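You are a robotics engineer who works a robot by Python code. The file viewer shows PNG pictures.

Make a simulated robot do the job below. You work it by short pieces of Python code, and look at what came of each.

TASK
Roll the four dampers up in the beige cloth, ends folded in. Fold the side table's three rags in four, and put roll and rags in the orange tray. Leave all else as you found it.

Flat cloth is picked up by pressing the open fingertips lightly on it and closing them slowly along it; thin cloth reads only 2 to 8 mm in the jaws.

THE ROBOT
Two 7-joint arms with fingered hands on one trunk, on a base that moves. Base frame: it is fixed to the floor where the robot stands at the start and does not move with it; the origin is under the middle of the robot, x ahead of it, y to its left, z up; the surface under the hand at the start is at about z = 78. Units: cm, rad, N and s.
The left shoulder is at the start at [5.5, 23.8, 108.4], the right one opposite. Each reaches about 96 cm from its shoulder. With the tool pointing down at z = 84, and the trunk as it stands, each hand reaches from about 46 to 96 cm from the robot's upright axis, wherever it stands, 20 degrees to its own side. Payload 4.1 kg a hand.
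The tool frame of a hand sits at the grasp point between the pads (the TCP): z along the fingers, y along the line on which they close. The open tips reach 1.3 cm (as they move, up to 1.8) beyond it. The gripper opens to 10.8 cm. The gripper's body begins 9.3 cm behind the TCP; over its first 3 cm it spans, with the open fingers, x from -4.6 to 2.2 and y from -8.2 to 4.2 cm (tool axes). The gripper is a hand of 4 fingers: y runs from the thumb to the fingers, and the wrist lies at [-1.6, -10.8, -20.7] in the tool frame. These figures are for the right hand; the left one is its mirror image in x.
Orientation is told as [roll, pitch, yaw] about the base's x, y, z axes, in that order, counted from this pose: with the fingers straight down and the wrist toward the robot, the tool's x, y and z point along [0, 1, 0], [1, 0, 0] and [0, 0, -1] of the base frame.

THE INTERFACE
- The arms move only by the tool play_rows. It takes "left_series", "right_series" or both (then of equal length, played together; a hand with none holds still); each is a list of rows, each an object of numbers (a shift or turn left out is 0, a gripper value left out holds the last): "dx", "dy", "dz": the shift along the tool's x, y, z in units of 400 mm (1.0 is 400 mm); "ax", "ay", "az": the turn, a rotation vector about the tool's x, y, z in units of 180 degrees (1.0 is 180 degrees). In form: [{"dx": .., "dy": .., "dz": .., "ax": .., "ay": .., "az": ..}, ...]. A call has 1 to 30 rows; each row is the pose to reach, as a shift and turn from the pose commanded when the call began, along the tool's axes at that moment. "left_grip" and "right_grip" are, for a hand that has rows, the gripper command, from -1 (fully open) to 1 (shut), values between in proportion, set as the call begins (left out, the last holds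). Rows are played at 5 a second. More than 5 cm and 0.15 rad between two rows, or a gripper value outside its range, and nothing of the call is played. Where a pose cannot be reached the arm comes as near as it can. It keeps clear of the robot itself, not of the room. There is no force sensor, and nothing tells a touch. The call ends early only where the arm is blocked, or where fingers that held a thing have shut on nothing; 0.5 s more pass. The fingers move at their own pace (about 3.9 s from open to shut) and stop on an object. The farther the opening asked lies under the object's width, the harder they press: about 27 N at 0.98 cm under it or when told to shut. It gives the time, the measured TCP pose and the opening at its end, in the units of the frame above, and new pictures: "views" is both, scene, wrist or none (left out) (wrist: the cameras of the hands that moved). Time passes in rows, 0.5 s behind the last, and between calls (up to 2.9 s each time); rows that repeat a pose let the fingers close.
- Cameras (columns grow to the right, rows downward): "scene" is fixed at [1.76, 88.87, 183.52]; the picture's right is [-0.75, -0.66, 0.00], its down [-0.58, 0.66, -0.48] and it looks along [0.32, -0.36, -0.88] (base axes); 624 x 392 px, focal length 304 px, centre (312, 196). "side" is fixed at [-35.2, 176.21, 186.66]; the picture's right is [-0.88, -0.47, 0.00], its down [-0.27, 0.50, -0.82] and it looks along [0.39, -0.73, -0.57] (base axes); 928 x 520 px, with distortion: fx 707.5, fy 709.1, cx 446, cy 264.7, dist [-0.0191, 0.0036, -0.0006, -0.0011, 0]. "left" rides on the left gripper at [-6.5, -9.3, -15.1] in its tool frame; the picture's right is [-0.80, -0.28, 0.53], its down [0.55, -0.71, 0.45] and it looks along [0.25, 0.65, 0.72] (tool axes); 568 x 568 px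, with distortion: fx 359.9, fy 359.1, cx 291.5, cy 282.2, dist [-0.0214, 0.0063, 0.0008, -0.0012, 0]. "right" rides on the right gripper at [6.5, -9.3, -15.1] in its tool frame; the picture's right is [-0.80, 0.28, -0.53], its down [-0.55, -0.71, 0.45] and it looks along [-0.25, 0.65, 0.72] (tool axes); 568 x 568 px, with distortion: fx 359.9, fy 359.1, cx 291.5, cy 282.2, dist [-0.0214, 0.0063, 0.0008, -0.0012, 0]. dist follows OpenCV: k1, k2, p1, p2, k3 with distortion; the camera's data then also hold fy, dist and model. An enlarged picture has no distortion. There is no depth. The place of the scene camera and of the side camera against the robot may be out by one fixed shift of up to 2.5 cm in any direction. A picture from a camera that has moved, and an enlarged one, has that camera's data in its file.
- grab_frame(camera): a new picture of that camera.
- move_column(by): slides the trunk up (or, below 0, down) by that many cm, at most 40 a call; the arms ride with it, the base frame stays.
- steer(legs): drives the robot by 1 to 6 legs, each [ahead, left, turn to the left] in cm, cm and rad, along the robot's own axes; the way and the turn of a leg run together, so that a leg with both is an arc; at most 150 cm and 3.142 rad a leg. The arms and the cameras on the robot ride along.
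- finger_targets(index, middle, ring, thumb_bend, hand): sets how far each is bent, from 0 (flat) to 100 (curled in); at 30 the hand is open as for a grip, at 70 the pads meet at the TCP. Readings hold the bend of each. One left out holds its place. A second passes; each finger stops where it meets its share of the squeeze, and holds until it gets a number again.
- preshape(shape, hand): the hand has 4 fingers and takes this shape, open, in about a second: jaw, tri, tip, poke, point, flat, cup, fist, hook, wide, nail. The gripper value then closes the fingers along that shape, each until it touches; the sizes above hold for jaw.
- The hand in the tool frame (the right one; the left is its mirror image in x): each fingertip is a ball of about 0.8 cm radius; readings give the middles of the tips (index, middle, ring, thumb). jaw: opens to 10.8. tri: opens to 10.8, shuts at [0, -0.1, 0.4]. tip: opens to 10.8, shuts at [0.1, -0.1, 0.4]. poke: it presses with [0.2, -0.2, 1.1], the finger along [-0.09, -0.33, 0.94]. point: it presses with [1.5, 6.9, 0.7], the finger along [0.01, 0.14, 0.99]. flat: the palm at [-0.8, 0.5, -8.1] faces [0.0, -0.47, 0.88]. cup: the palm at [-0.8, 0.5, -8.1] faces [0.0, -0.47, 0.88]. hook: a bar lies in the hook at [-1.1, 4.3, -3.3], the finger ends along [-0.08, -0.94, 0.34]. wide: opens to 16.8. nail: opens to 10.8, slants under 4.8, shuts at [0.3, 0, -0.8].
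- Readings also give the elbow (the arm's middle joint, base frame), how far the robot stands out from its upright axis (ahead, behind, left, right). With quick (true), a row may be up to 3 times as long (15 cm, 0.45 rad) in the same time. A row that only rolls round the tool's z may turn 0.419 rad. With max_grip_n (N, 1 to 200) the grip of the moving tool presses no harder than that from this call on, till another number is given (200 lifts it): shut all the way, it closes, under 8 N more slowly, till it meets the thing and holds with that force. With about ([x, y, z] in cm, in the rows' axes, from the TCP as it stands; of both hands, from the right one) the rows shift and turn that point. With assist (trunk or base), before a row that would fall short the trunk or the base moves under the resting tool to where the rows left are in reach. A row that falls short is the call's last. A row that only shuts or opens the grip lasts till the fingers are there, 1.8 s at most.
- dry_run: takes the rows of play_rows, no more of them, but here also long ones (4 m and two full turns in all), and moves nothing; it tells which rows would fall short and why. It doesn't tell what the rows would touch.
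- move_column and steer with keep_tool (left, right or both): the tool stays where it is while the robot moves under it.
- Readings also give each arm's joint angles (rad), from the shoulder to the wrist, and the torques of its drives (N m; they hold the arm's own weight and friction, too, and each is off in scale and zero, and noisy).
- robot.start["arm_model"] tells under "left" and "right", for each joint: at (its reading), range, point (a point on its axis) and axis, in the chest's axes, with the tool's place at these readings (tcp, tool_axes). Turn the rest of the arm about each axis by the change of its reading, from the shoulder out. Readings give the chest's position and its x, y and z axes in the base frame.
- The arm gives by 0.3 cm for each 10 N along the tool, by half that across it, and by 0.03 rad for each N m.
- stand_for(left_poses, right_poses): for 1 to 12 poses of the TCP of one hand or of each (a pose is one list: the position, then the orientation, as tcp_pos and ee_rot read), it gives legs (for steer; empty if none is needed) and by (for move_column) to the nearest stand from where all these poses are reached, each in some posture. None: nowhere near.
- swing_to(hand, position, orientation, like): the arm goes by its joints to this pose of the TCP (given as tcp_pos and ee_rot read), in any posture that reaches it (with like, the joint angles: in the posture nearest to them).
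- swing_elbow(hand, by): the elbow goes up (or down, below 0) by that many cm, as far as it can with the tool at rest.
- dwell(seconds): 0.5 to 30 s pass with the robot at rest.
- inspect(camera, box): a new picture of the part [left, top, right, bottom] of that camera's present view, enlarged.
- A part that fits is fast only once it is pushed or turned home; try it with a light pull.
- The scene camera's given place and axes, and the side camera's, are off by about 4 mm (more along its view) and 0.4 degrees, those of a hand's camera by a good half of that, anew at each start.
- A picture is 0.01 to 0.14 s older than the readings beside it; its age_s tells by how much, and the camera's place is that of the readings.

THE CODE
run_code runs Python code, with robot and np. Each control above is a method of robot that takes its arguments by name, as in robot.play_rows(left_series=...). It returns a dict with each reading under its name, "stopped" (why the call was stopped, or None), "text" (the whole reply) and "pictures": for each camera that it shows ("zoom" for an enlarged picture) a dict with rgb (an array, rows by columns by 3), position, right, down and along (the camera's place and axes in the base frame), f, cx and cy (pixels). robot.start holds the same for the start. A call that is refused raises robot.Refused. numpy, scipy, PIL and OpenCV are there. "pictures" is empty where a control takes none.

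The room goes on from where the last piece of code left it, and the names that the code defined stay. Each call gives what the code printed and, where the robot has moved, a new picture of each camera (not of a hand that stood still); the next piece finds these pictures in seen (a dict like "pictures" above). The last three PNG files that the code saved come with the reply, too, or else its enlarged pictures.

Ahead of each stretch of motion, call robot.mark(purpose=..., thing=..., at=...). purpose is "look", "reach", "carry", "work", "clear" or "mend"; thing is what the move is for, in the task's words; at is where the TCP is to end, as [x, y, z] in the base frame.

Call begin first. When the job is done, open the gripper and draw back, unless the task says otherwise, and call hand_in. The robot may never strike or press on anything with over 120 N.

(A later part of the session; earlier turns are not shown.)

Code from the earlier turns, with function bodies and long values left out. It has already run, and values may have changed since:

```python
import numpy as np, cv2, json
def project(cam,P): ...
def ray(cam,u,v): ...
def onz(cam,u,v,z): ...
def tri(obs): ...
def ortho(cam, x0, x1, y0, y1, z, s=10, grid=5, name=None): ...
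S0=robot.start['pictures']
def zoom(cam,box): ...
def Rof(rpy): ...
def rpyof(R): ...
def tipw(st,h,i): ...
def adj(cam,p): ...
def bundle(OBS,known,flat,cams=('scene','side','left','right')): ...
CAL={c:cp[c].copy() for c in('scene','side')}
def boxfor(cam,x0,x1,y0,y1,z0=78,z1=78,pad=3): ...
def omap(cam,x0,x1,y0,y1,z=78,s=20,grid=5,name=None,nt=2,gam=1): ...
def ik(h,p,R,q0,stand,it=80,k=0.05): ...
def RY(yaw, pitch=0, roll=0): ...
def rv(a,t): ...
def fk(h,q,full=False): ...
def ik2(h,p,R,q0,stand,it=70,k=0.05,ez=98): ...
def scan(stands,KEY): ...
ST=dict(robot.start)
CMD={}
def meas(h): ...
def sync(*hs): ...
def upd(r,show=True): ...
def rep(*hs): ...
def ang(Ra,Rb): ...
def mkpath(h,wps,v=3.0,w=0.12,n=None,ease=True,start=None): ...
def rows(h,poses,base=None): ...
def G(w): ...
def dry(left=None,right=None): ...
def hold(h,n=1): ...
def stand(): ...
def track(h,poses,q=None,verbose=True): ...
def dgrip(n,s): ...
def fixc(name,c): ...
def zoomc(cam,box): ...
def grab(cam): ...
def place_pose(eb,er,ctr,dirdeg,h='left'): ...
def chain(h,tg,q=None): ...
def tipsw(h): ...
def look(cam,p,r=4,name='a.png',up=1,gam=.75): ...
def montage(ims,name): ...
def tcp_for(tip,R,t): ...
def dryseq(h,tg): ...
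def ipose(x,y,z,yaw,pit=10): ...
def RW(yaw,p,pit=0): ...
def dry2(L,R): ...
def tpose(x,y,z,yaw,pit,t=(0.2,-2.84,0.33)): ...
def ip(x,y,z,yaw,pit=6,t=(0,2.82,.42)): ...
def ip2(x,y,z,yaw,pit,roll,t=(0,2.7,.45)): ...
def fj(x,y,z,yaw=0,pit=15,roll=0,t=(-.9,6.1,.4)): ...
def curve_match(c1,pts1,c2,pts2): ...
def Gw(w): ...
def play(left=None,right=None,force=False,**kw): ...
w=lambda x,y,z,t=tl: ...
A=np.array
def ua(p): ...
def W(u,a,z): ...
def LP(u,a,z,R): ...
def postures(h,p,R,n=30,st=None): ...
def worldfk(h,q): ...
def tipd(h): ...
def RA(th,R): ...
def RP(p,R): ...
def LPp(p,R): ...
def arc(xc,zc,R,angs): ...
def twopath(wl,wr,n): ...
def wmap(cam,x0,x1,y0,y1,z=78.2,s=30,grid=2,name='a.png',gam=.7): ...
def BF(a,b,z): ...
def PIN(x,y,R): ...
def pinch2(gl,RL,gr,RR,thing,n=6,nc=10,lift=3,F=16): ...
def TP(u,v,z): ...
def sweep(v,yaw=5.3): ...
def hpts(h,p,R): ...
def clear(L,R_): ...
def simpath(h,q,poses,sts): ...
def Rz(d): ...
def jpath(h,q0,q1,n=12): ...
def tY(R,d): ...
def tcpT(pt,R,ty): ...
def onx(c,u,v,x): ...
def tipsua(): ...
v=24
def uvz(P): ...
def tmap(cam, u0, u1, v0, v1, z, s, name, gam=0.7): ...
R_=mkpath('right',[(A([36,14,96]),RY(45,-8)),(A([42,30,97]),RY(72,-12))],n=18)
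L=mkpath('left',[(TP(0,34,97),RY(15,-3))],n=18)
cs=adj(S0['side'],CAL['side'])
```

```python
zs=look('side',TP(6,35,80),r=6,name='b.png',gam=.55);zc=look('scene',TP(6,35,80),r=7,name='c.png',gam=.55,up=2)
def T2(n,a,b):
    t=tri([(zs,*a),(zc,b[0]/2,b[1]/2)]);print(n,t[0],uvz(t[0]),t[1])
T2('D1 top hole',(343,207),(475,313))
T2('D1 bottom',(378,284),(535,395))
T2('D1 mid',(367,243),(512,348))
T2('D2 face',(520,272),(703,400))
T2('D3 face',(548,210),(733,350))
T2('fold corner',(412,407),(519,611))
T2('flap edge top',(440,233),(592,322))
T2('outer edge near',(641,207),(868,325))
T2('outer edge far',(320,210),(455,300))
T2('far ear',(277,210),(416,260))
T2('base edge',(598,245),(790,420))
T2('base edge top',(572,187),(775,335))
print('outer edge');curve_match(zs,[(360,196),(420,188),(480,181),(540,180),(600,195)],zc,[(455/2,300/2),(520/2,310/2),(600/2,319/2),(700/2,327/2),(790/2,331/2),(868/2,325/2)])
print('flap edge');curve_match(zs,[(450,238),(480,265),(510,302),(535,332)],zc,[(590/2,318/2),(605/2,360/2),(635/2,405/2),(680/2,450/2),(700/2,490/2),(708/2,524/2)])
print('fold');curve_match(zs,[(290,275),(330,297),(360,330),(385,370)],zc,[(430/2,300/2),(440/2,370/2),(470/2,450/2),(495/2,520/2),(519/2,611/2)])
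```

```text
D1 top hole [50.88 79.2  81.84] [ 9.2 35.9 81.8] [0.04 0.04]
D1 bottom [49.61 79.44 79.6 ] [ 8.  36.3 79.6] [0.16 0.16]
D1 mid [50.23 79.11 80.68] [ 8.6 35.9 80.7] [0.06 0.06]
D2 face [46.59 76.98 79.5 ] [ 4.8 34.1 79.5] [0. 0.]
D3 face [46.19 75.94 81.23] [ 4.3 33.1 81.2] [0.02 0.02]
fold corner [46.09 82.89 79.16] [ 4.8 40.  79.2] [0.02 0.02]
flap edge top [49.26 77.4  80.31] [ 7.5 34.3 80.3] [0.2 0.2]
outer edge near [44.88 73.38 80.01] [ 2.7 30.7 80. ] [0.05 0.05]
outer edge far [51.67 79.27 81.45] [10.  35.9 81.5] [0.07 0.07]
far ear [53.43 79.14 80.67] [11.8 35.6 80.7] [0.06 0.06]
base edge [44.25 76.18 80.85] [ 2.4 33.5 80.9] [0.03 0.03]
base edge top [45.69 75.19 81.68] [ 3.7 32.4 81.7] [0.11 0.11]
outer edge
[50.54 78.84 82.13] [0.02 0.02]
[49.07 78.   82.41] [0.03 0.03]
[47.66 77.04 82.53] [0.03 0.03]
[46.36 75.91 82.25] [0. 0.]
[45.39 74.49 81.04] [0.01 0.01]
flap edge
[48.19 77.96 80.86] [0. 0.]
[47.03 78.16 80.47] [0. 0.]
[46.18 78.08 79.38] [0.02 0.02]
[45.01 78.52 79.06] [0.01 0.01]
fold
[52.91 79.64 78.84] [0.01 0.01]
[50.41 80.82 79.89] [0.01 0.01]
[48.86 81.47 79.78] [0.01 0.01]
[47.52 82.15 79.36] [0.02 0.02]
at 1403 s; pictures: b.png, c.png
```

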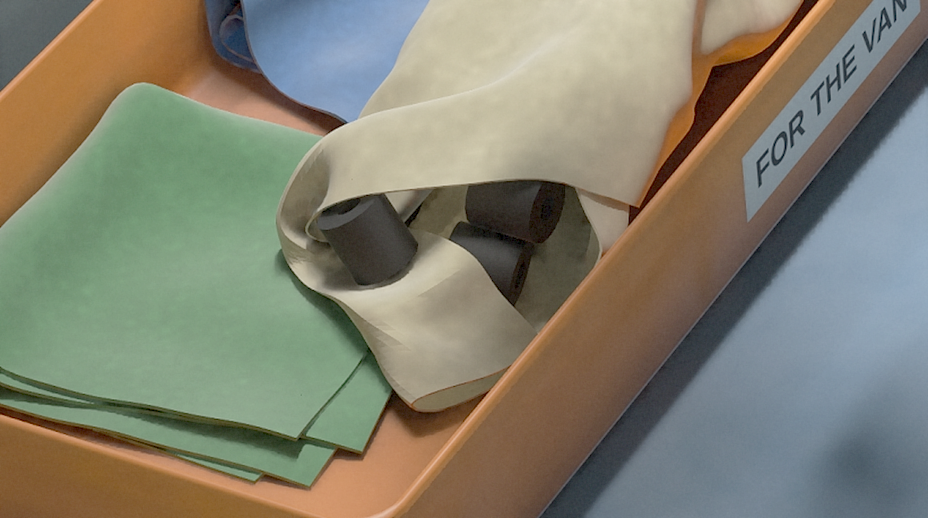

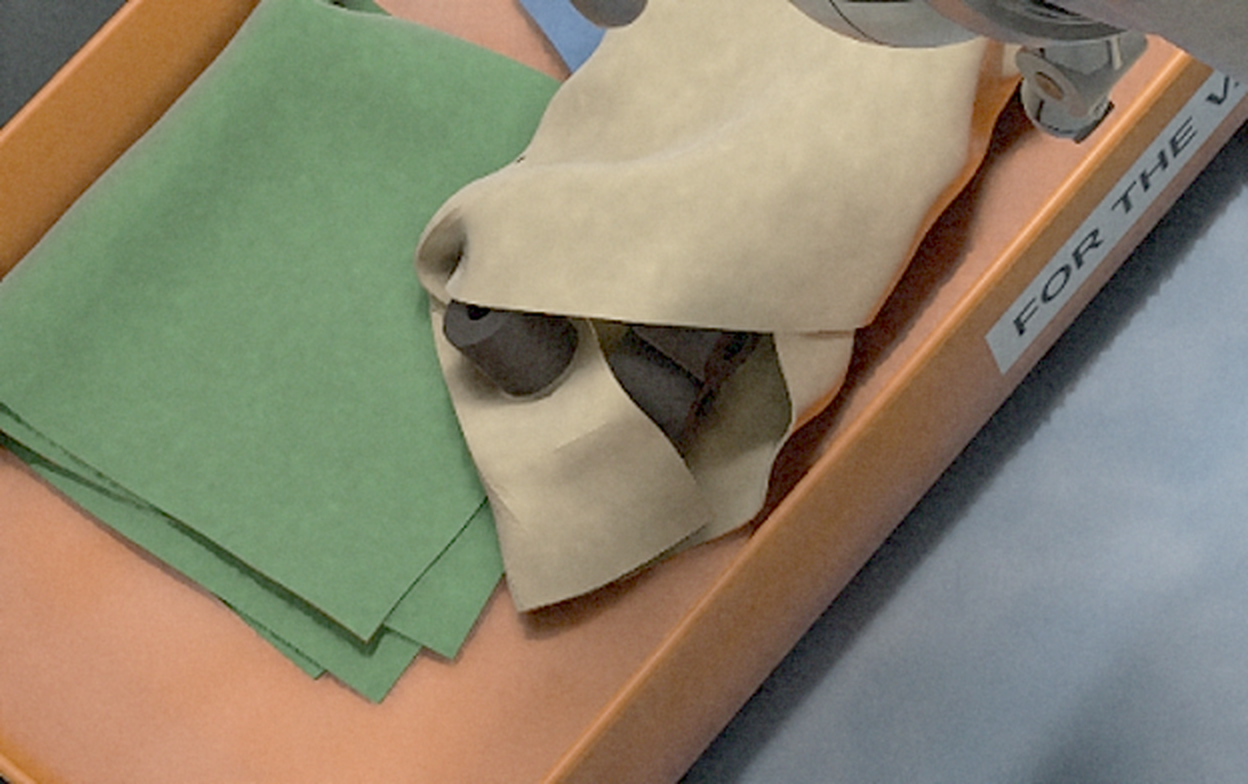

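```python
robot.mark(purpose='mend',thing='roll',at=list(TP(8,42,90)))
r=robot.steer(legs=[[10.3,41,0]],keep_tool='left');upd(r);sync();print(stand());rep()
r=robot.preshape(shape='tip',hand='left');upd(r);sync('left')
L=mkpath('left',[(TP(4,36,94),RY(-35,-12)),(TP(8,43,89),RY(-84.7,-25))],n=20)
R_=mkpath('right',[(A([44,38,93]),RY(45,-8)),(A([50,40,93]),RY(80,-5))],n=20)
track('left',L);track('right',R_);print(clear(L,R_),dry2(L,R_))
```

```text
(-19.47, 61.65, -0.003, 122.3)
left [43.42 69.94 96.  ] cmd [43.42 69.94 96.  ] rpy [ 0.11 -3.09 14.73] w 7.2 elb [24.6, 98.5, 131.5] 
   tips [[-0.78, 4.4, 0.32], [0.98, 4.4, 0.36], [2.73, 4.5, 0.05], [0.58, -4.49, 0.37]] 
   q [1.672, 0.787, -1.906, 2.108, 0.792, -1.309, 2.187] tq [21.49, 5.31, 6.63, -1.5, -1.77, -0.51, -0.03]
right [40.38 37.52 90.01] cmd [40.38 37.52 90.01] rpy [ 0.17 -8.08  7.62] w 2.85 elb [5.0, 8.2, 105.2] 
   tips [[0.02, 1.97, 0.44], [-1.03, -0.37, -5.15], [-2.72, -0.87, -6.02], [0.0, -2.1, 0.26]] 
   q [0.529, 1.009, -0.852, 2.192, 0.361, -1.192, 1.096] tq [15.48, 12.05, 10.88, 5.42, -1.33, 0.45, -0.26]
left maxerr 0.00 minmargin 0.38 minelbz 117 end elbow [ 18.31 109.3  116.85] q [ 1.14  0.97 -1.74  1.    0.02  1.08  1.08]
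right maxerr 0.00 minmargin 0.33 minelbz 105 end elbow [ 18.08  13.59 116.  ] q [ 1.06  0.94 -0.98  1.46  1.9  -1.06 -0.86]
(np.float64(16.4), 0) every row is in reach
at 1413 s; pictures: scene, right, left, side
```

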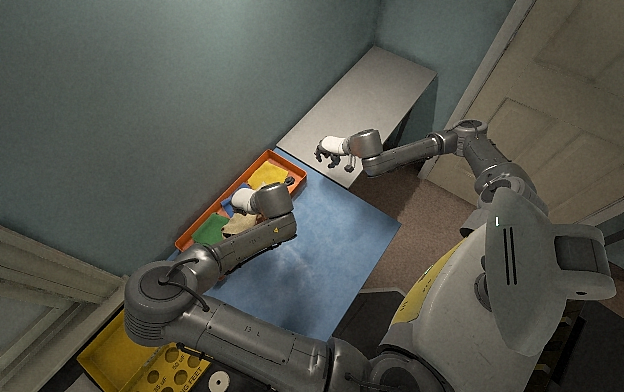

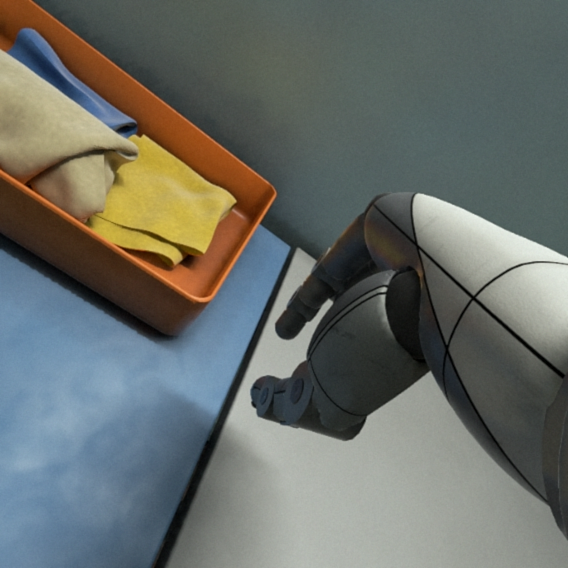

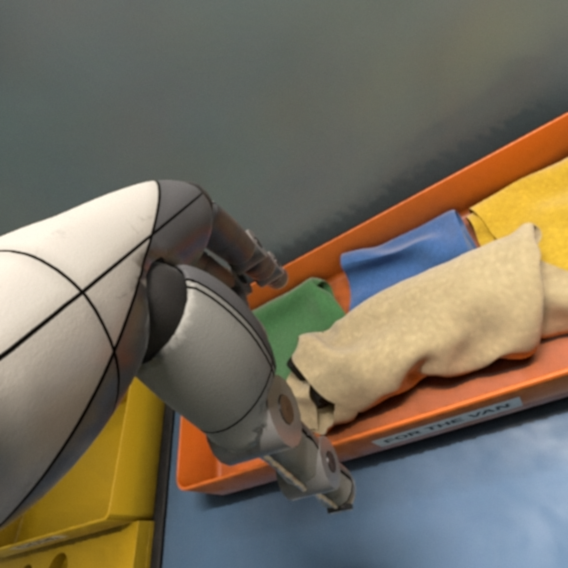

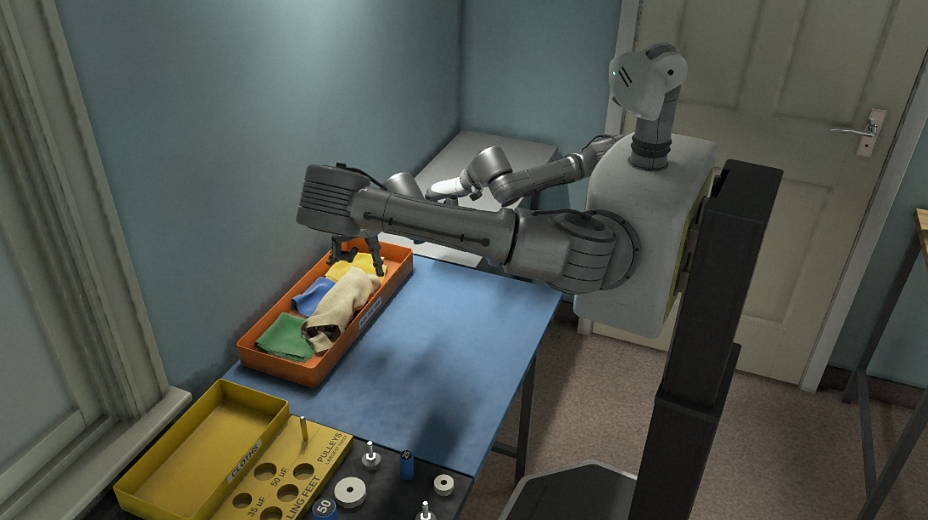

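```python
zr=look('right',TP(7,12,81),r=8,name='a.png',gam=.6);zs=look('side',TP(7,12,81),r=6,name='b.png',gam=.8);zl=look('left',TP(7,20,81),r=12,name='c.png',gam=.8)
```

```text
at 1413 s; pictures: a.png, b.png, c.png
```

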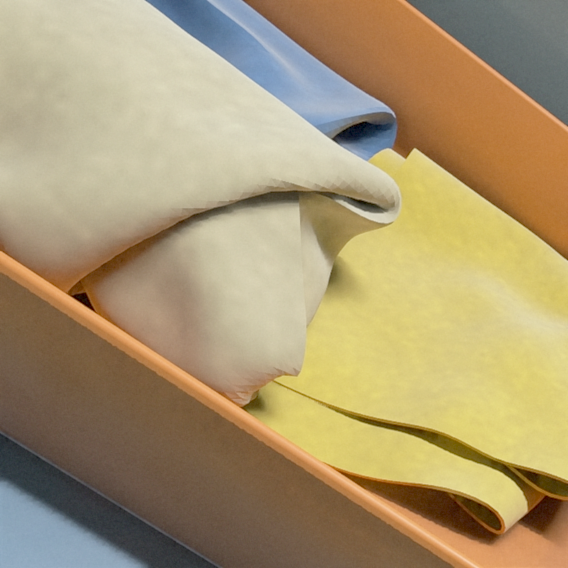

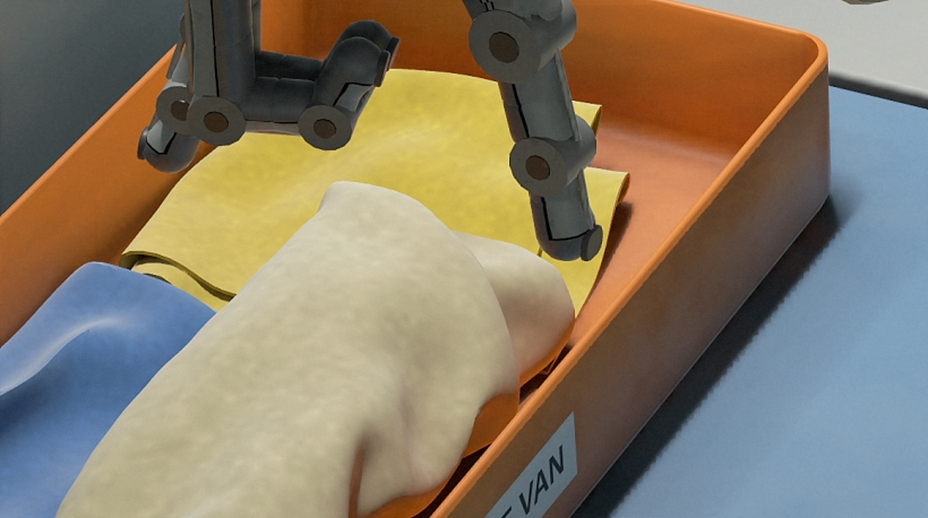

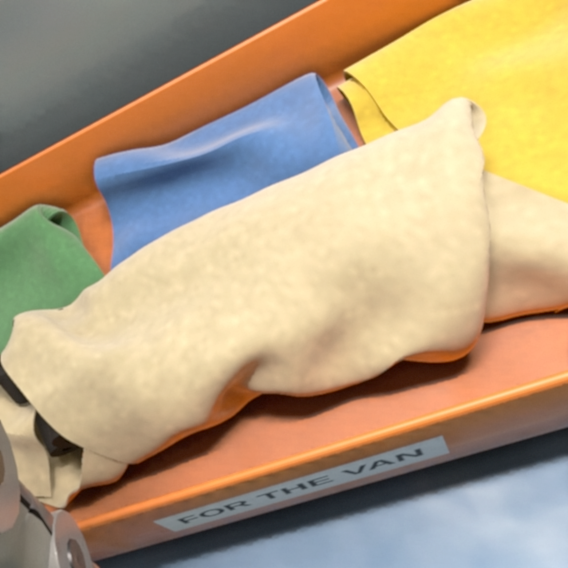

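```python
Rq=RY(-84.7,-28)
def thumbpose(pt,R,t=(0.35,-3.85,0.33)): return (A(pt)-R@A(t),R)
robot.mark(purpose='mend',thing='dampers',at=list(thumbpose(TP(8.6,39.6,81.6),Rq)[0]))
L=mkpath('left',[(TP(4,33,94),RY(-35,-12)),thumbpose(TP(8.3,40.5,87),RY(-80,-26)),thumbpose(TP(8.6,39.6,81.9),Rq)],n=24)
track('left',L)
play(L,lw=6)
print([uvz(t) for t in tipsw('left')],ST['left_elbow'])
zl=look('left',TP(7,35,80.5),r=7,name='a.png',gam=.55);zs=look('side',TP(6,35,80),r=6,name='b.png',gam=.55);zc=look('scene',TP(6,35,80),r=7,name='c.png',gam=.55,up=2)
```

```text
left maxerr 0.00 minmargin 0.39 minelbz 112 end elbow [ 19.9  105.16 111.95] q [ 1.07  0.81 -1.7   0.91  0.05  1.03  1.03]
[array([ 8.3, 32.8, 85.3]), array([ 8.7, 39.6, 81.9])] [19.8, 105.7, 112.5]
at 1419 s; pictures: scene, left, side, a.png, b.png, c.png
```

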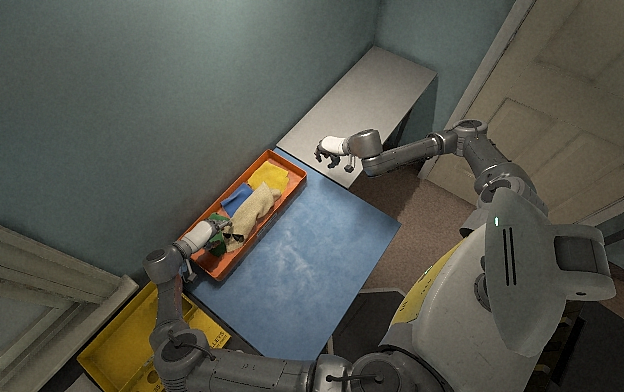

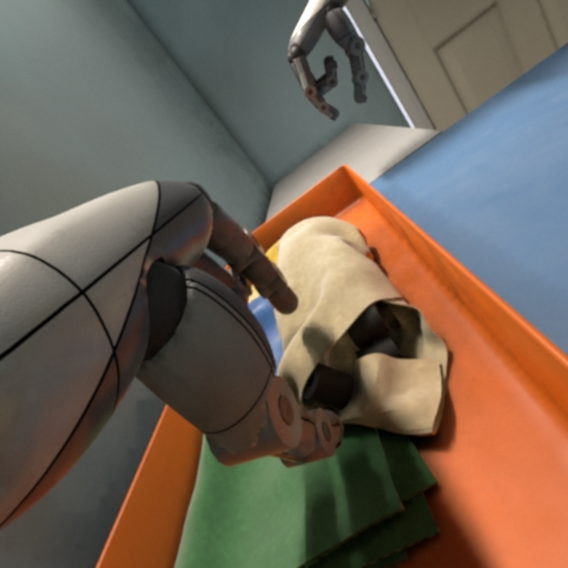

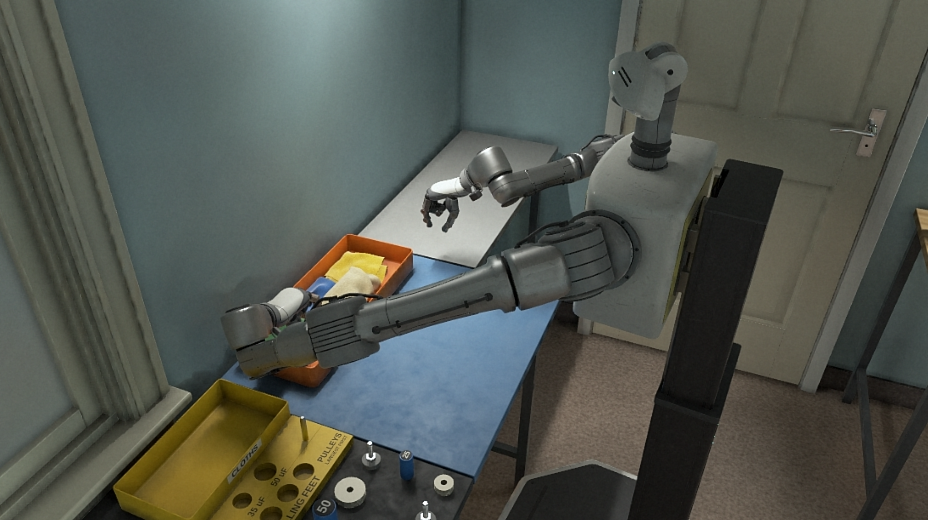

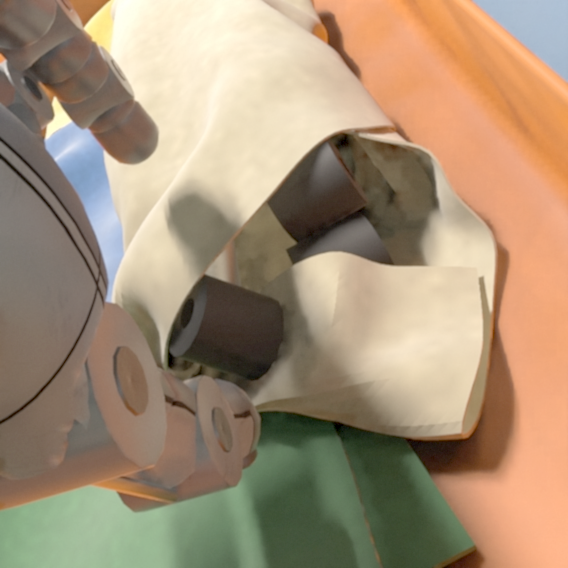

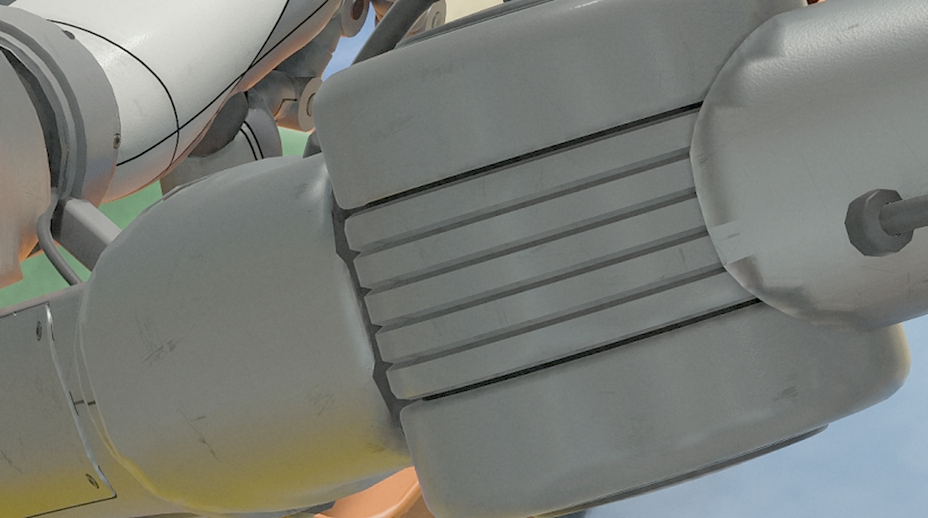

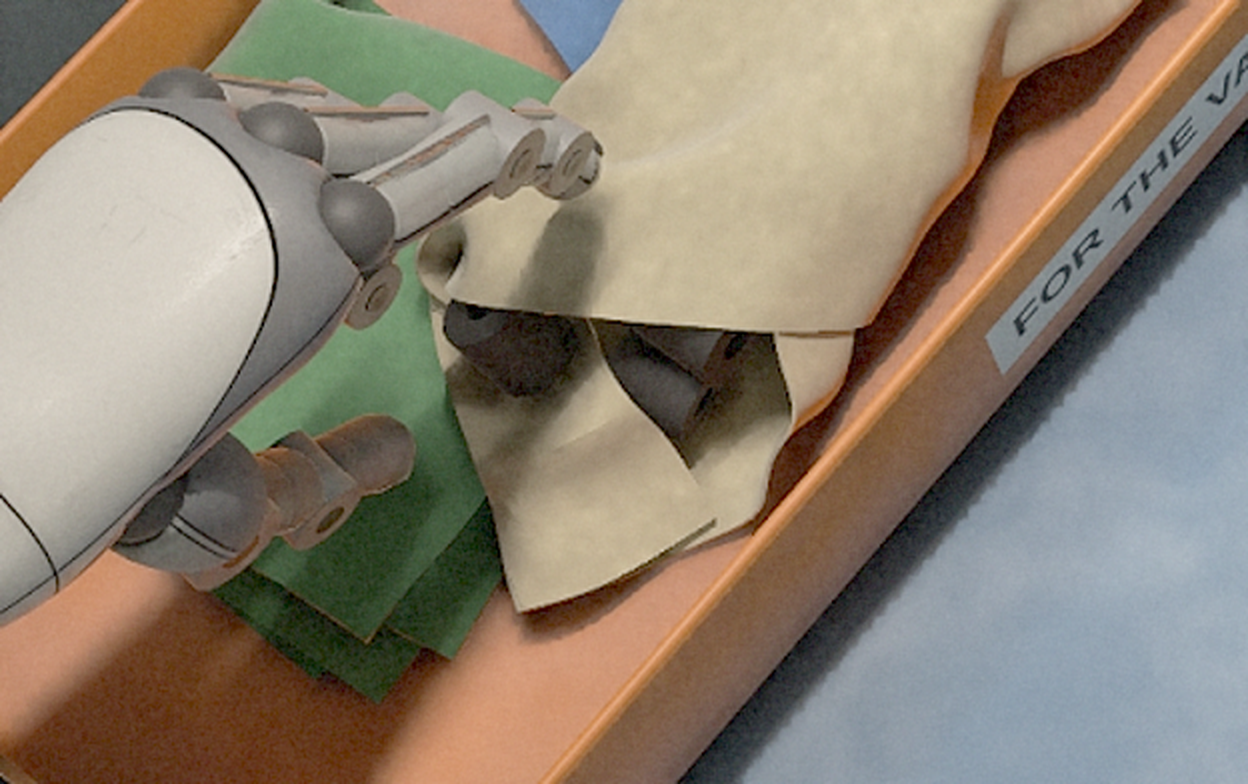

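```python
t=tri([(zl,186,312),(zc,475/2,313/2)]);print(uvz(t[0]),t[1])
t=tri([(zl,228,328),(zc,512/2,348/2)]);print(uvz(t[0]),t[1])
c1=uvz(t[0])
L=mkpath('left',[thumbpose(TP(c1[0],38.3,81.0),Rq),thumbpose(TP(c1[0],35.4,80.95),Rq)],n=10)
play(L)
print([uvz(t) for t in tipsw('left')],ST['left_joint torques'])
zl=look('left',TP(7,34,80.5),r=7,name='a.png',gam=.55);zc=look('scene',TP(6,33,80),r=8,name='b.png',gam=.55,up=2);zr=look('right',TP(7,12,81),r=8,name='c.png',gam=.6)
```

```text
[ 9.1 35.9 81.9] [0.06 0.06]
[ 8.5 35.9 80.8] [0.04 0.04]
[array([ 8.2, 28.6, 84.3]), array([ 8.6, 35.5, 81. ])] [24.18, 8.48, 5.8, -1.75, 1.12, 0.74, -0.09]
at 1421 s; pictures: scene, left, side, a.png, b.png, c.png
```

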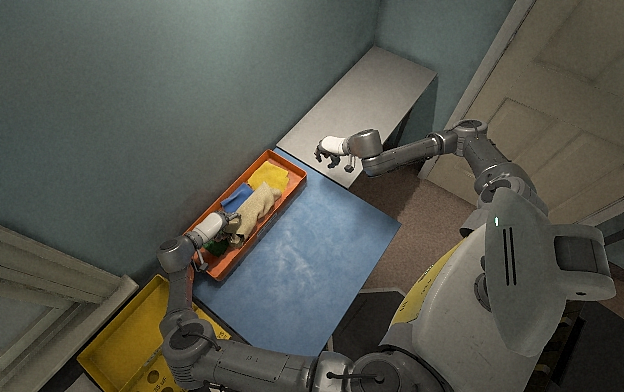

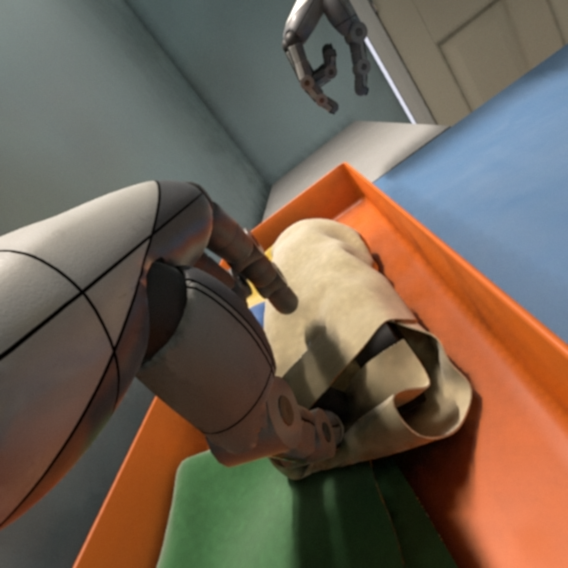

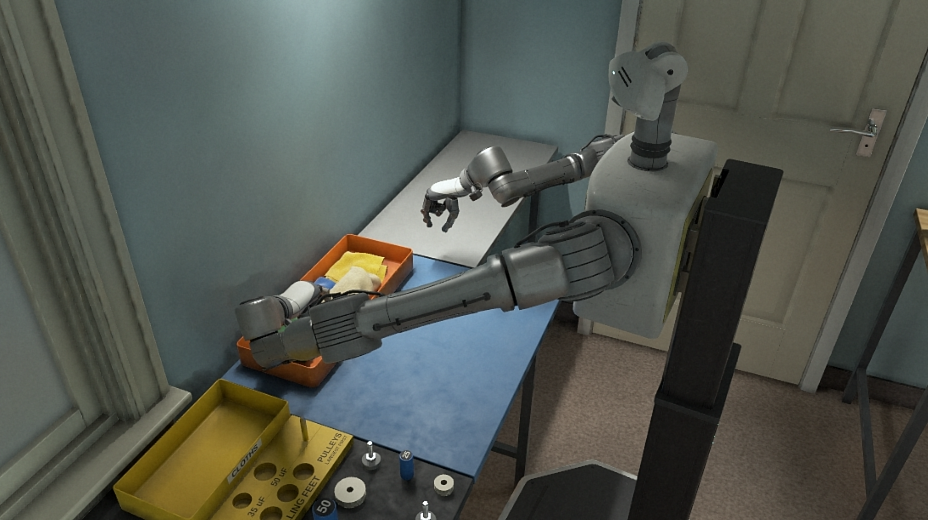

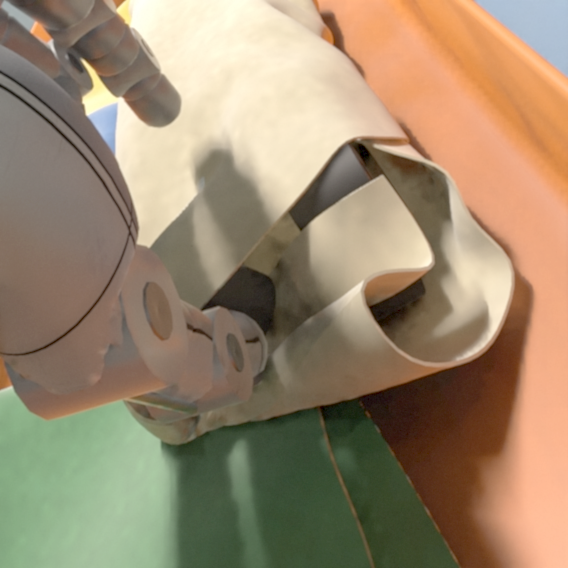

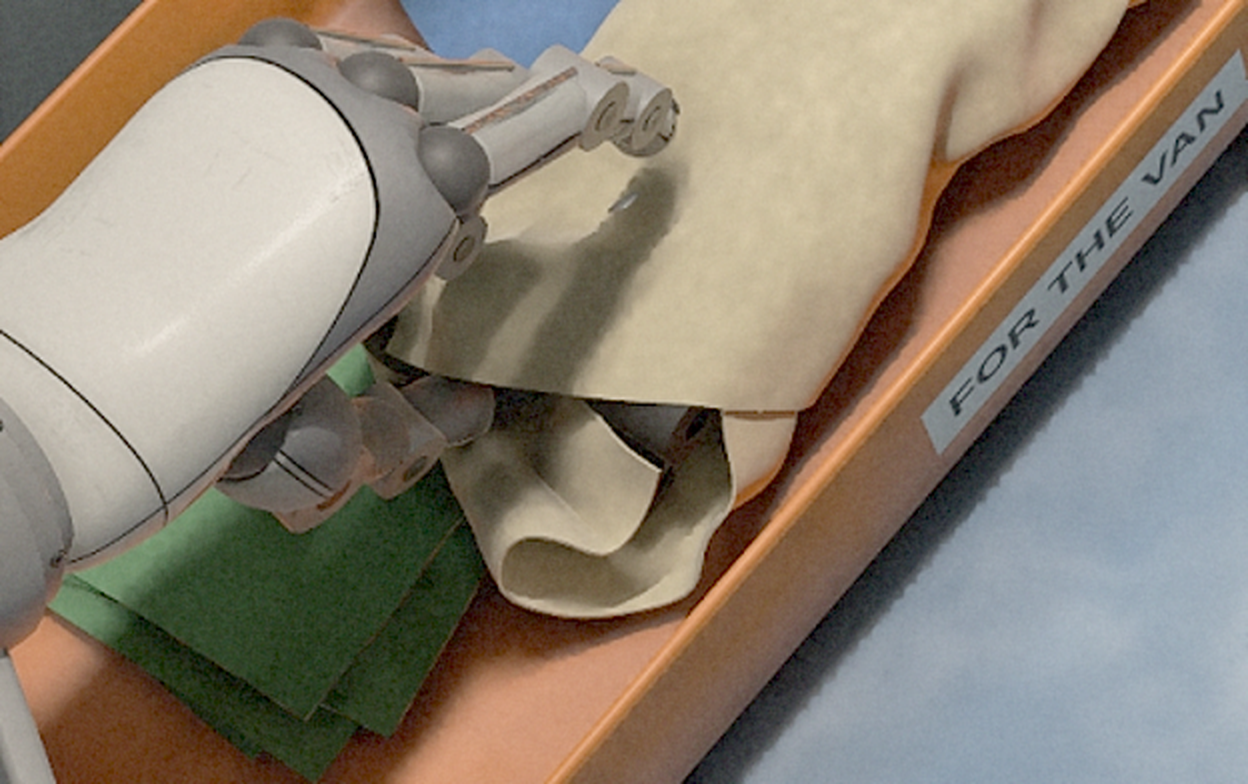

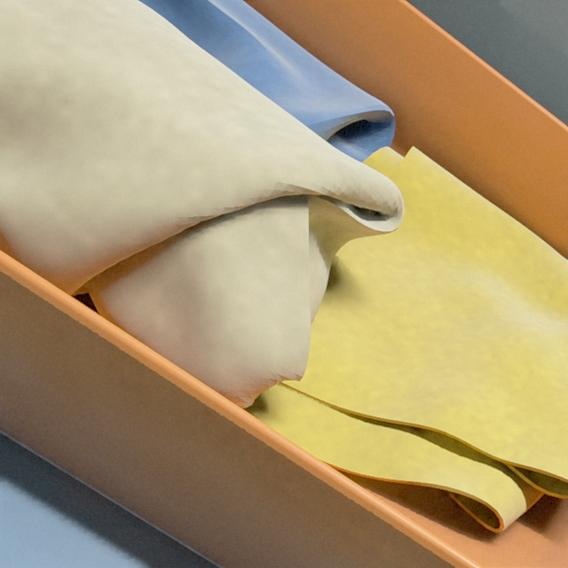

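```python
L=mkpath('left',[thumbpose(TP(c1[0]+.1,33.9,80.9),Rq)],n=6)
play(L)
print([uvz(t) for t in tipsw('left')],ST['left_joint torques'])
zl=look('left',TP(7,34,80.5),r=7,name='a.png',gam=.55)
L=mkpath('left',[thumbpose(TP(c1[0]+.1,36.2,82.2),Rq),thumbpose(TP(7.5,40.5,85),RY(-84.7,-22))],n=9)
play(L)
zl=look('left',TP(6.5,34,80.5),r=6,name='b.png',gam=.55);zc=look('scene',TP(6,33,80),r=7,name='c.png',gam=.55,up=2)
```

```text
[array([ 8.3, 27.1, 84.3]), array([ 8.7, 34. , 80.9])] [24.62, 7.69, 5.99, -1.82, 1.09, 0.77, 0.07]
at 1425 s; pictures: scene, left, side, a.png, b.png, c.png
```

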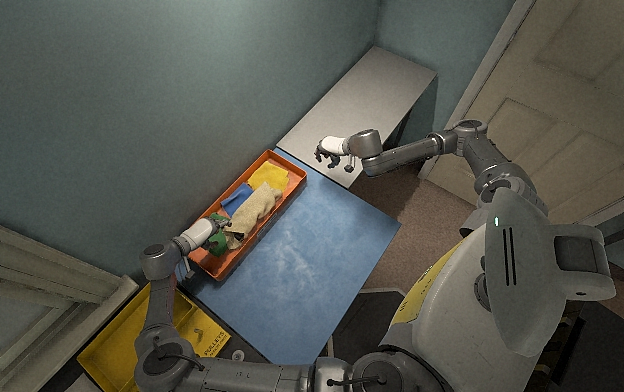

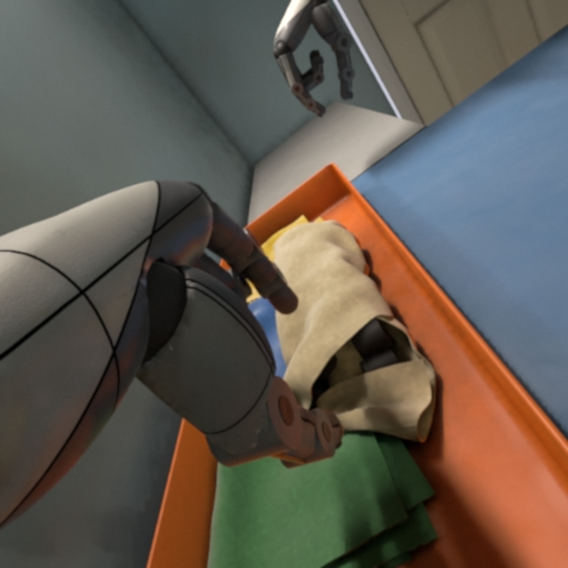

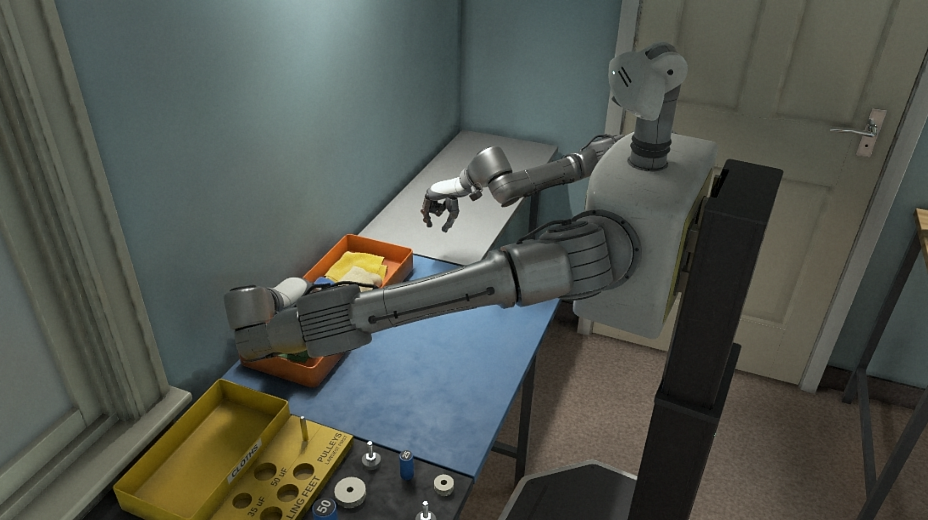

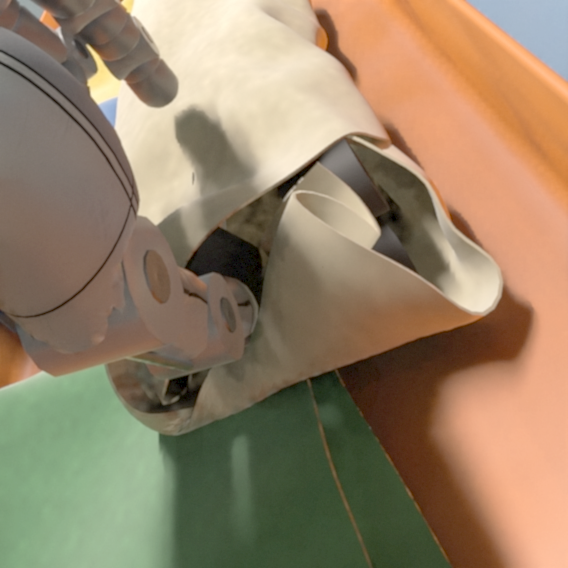

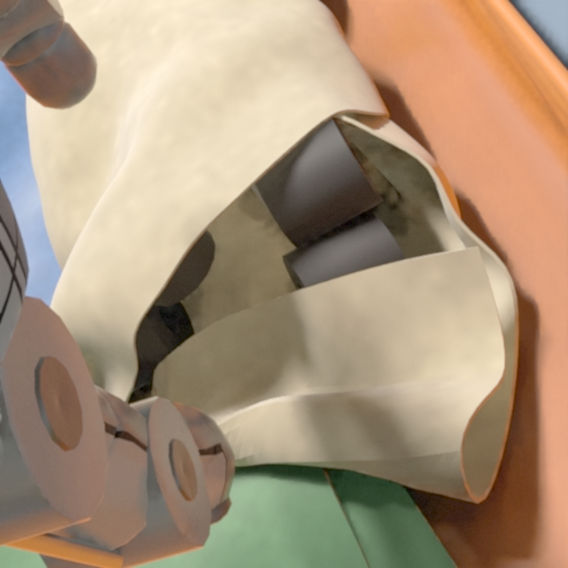

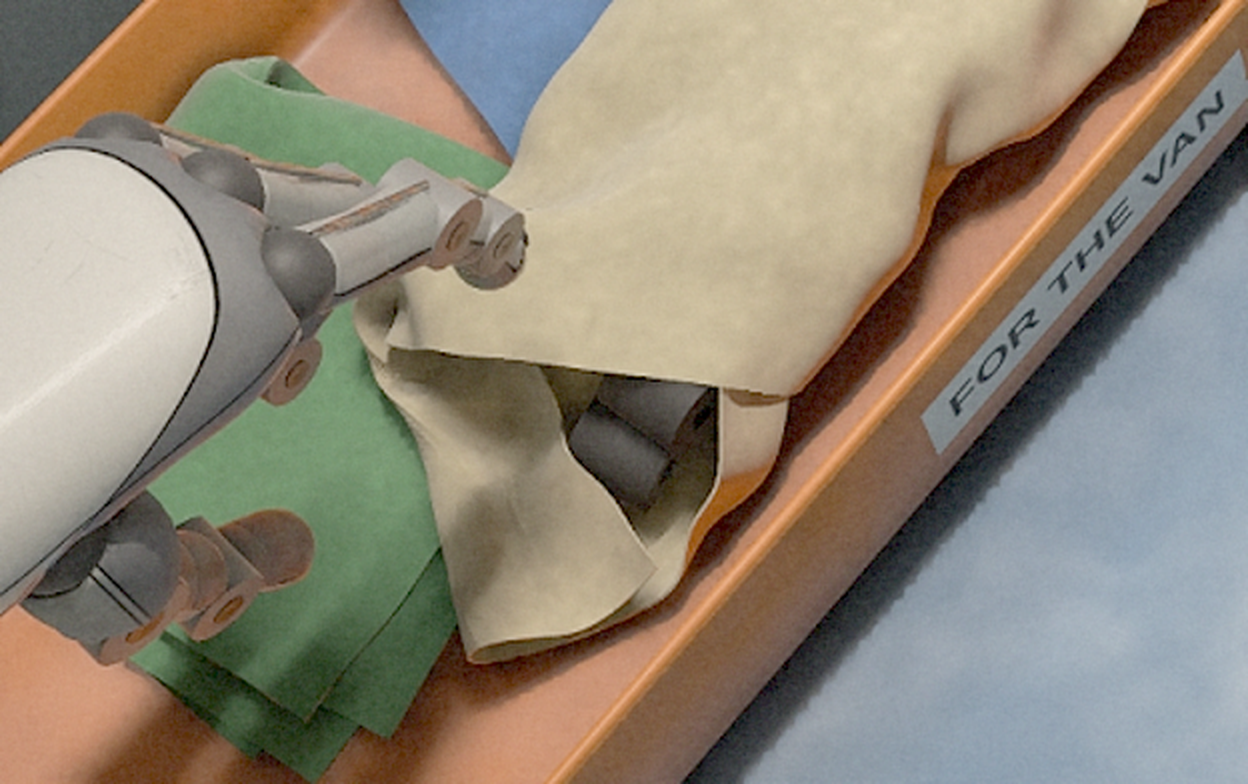

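```python
def T3(n,a,b):
    t=tri([(zl,*a),(zc,b[0]/2,b[1]/2)]);print(n,uvz(t[0]),t[1])
def cm(c1,p1,c2,p2):
    P2=np.array(p2,float);t=np.linspace(0,len(P2)-1,120)
    Q=np.c_[np.interp(t,np.arange(len(P2)),P2[:,0]),np.interp(t,np.arange(len(P2)),P2[:,1])]
    for a,b in p1:
        best=min((tri([(c1,a,b),(c2,x,y)]) for x,y in Q),key=lambda r:r[1].sum());print('   ',uvz(best[0]),best[1])
h2=lambda L:[(a/2,b/2) for a,b in L]
T3('tip',(479,248),(655,568))
T3('fold corner',(480,501),(472,661))
T3('outer near',(388,118),(790,395))
T3('base top',(338,119),(718,388))
T3('D2',(345,252),(620,455));T3('D3',(320,185),(650,410))
print('flap edge');cm(zl,[(420,255),(360,270),(300,289),(240,312),(180,345)],zc,h2([(655,568),(630,530),(600,490),(568,448),(558,400),(540,365)]))
print('near edge');cm(zl,[(490,290),(503,350),(490,395),(467,430),(463,465)],zc,h2([(655,568),(625,605),(590,628),(540,638),(490,643),(470,655)]))
print('outer edge');cm(zl,[(300,145),(255,183),(210,225),(170,275),(140,330)],zc,h2([(390,348),(450,354),(540,364),(620,376),(720,387),(790,395)]))
print('fold');cm(zl,[(240,463),(320,467),(400,485)],zc,h2([(380,385),(420,450),(440,540),(472,661)]))
```

```text
tip [ 2.7 35.5 80.3] [0.08 0.08]
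fold corner [ 4.9 39.3 79.2] [0.11 0.11]
outer near [ 3.  30.7 80.2] [0.08 0.08]
base top [ 3.8 31.8 81.8] [0.06 0.06]
D2 [ 5.  34.1 80.5] [0.04 0.04]
D3 [ 4.8 33.  81.5] [0.05 0.05]
flap edge
    [ 3.6 35.2 80.5] [0.01 0.01]
    [ 4.8 34.9 80.7] [0. 0.]
    [ 6.1 34.6 80.7] [0.01 0.01]
    [ 7.8 33.6 80. ] [0. 0.]
    [ 9.  33.4 79.6] [0.56 0.56]
near edge
    [ 2.8 36.3 80. ] [0. 0.]
    [ 3.2 37.2 79.5] [0.03 0.03]
    [ 4.2 35.7 76.6] [0. 0.]
    [ 4.4 38.5 79.7] [0. 0.]
    [ 4.8 38.6 79.1] [0. 0.]
outer edge
    [ 4.6 32.4 82.2] [0.02 0.02]
    [ 5.8 33.2 82.5] [0.01 0.01]
    [ 6.9 33.8 82.7] [0. 0.]
    [ 8.1 34.5 82.7] [0.01 0.01]
    [ 9.2 34.9 82.2] [0.01 0.01]
fold
    [ 8.9 36.7 79.5] [0. 0.]
    [ 7.2 37.8 79.7] [0.01 0.01]
    [ 6.  38.6 79.4] [0.01 0.01]
at 1425 s; pictures: none, as the robot has not moved
```

```python
Rf=RY(-103,0);gf=TP(3.65,36.45,80.3)
robot.mark(purpose='mend',thing='beige cloth',at=list(gf))
L=mkpath('left',[(gf+[0,0,4.2],Rf)],n=9)
L2=mkpath('left',[(gf,Rf)],n=6,start=L[-1])
print(dry2(L+L2,hold('right',15)));track('left',L+L2)
play(L,lw=3.15)
print([uvz(t) for t in tipsw('left')],ST['left_joint angles'])
zl=look('left',TP(4,35,81),r=6,name='a.png',gam=.55);zc=look('scene',TP(5,34,81),r=7,name='b.png',gam=.55,up=2)
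```

```text
every row is in reach
left maxerr 0.00 minmargin 0.56 minelbz 116 end elbow [ 23.51 102.   118.51] q [ 1.31  0.77 -2.    1.05 -0.32  0.91  1.19]
[array([ 3. , 34.4, 84.2]), array([ 4.7, 38.7, 84.2])] [1.384, 0.838, -1.991, 1.143, -0.353, 0.911, 1.246]
at 1428 s; pictures: scene, left, side, a.png, b.png
```

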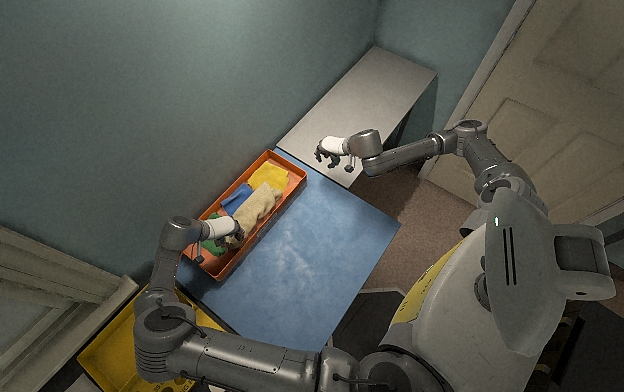

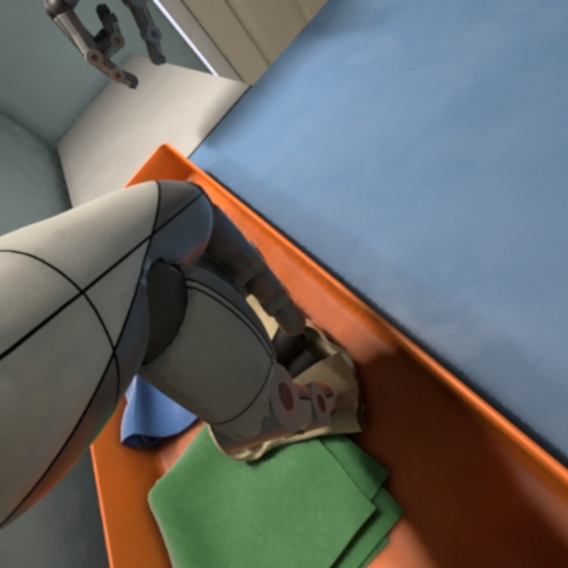

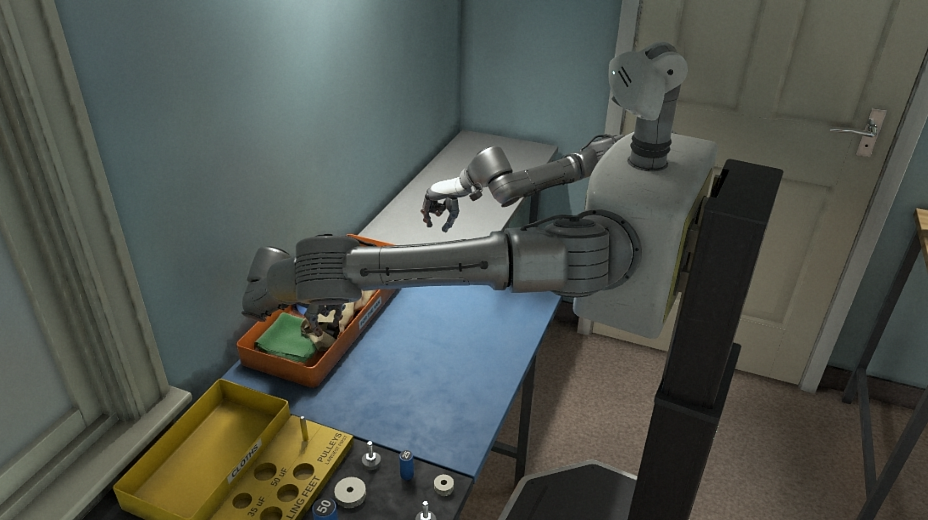

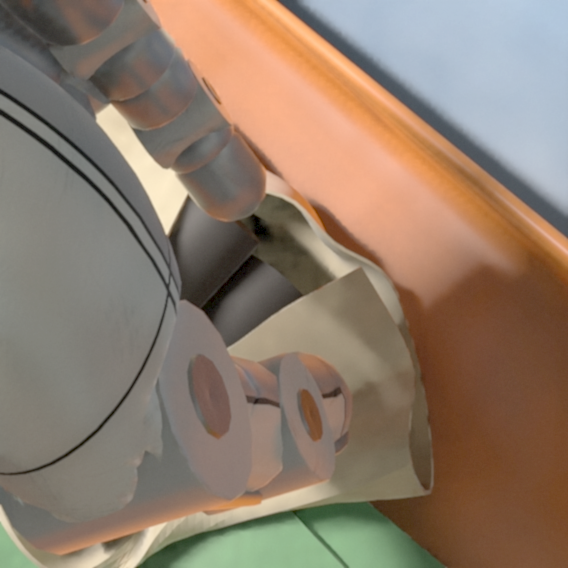

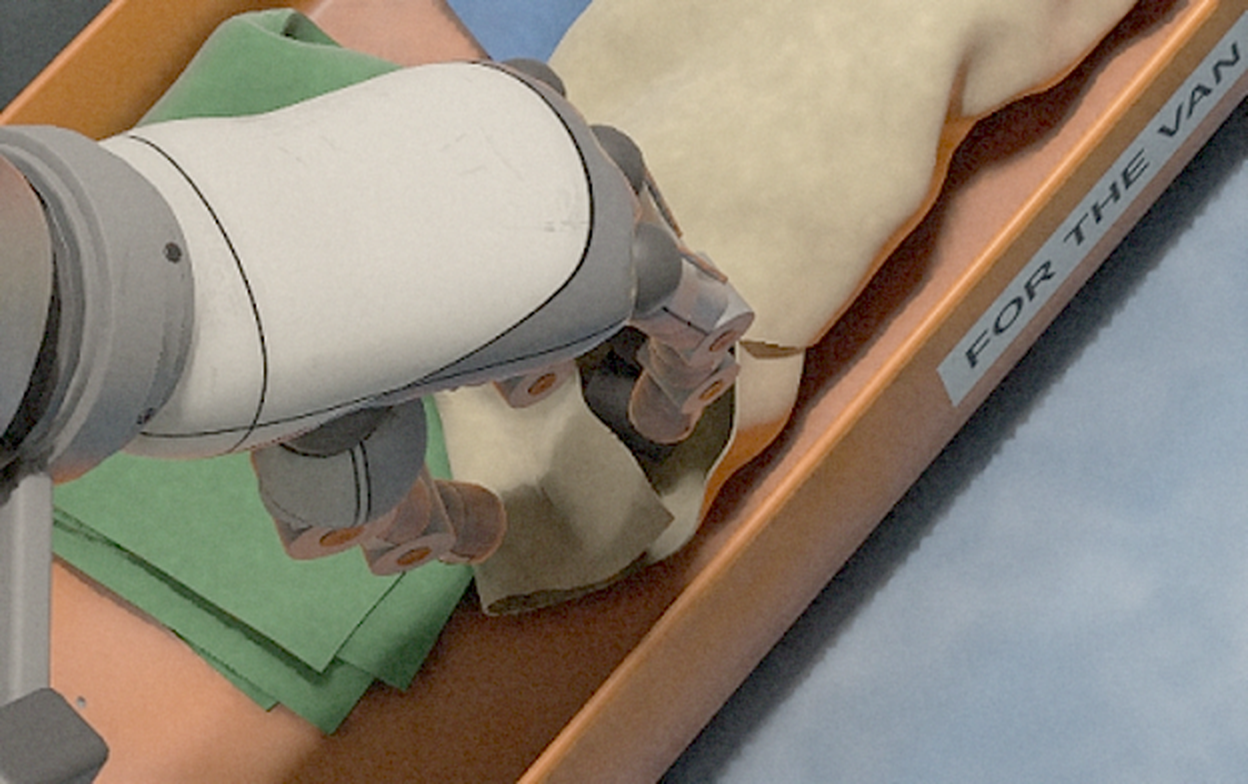

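```python
rep('left')
print(gf, uvz(gf))
zl=look('left',TP(5,35,81),9,'zl.png')
zc=look('scene',TP(5,35,81),12,'zc.png',2)
```

```text
left [45.32 79.34 84.51] cmd [45.27 79.23 84.5 ] rpy [   0.17    0.   -103.02] w 3.1 elb [23.0, 103.5, 121.8] 
   tips [[0.02, 2.25, 0.35], [0.9, -0.34, -5.13], [2.64, -0.79, -5.98], [0.29, -2.32, 0.33]] 
   q [1.384, 0.838, -1.991, 1.143, -0.353, 0.911, 1.246] tq [24.66, 6.84, 5.65, -3.45, 1.34, 0.37, 0.04]
[45.27 79.23 80.3 ] [ 3.6 36.4 80.3]
at 1428 s; pictures: zl.png, zc.png
```

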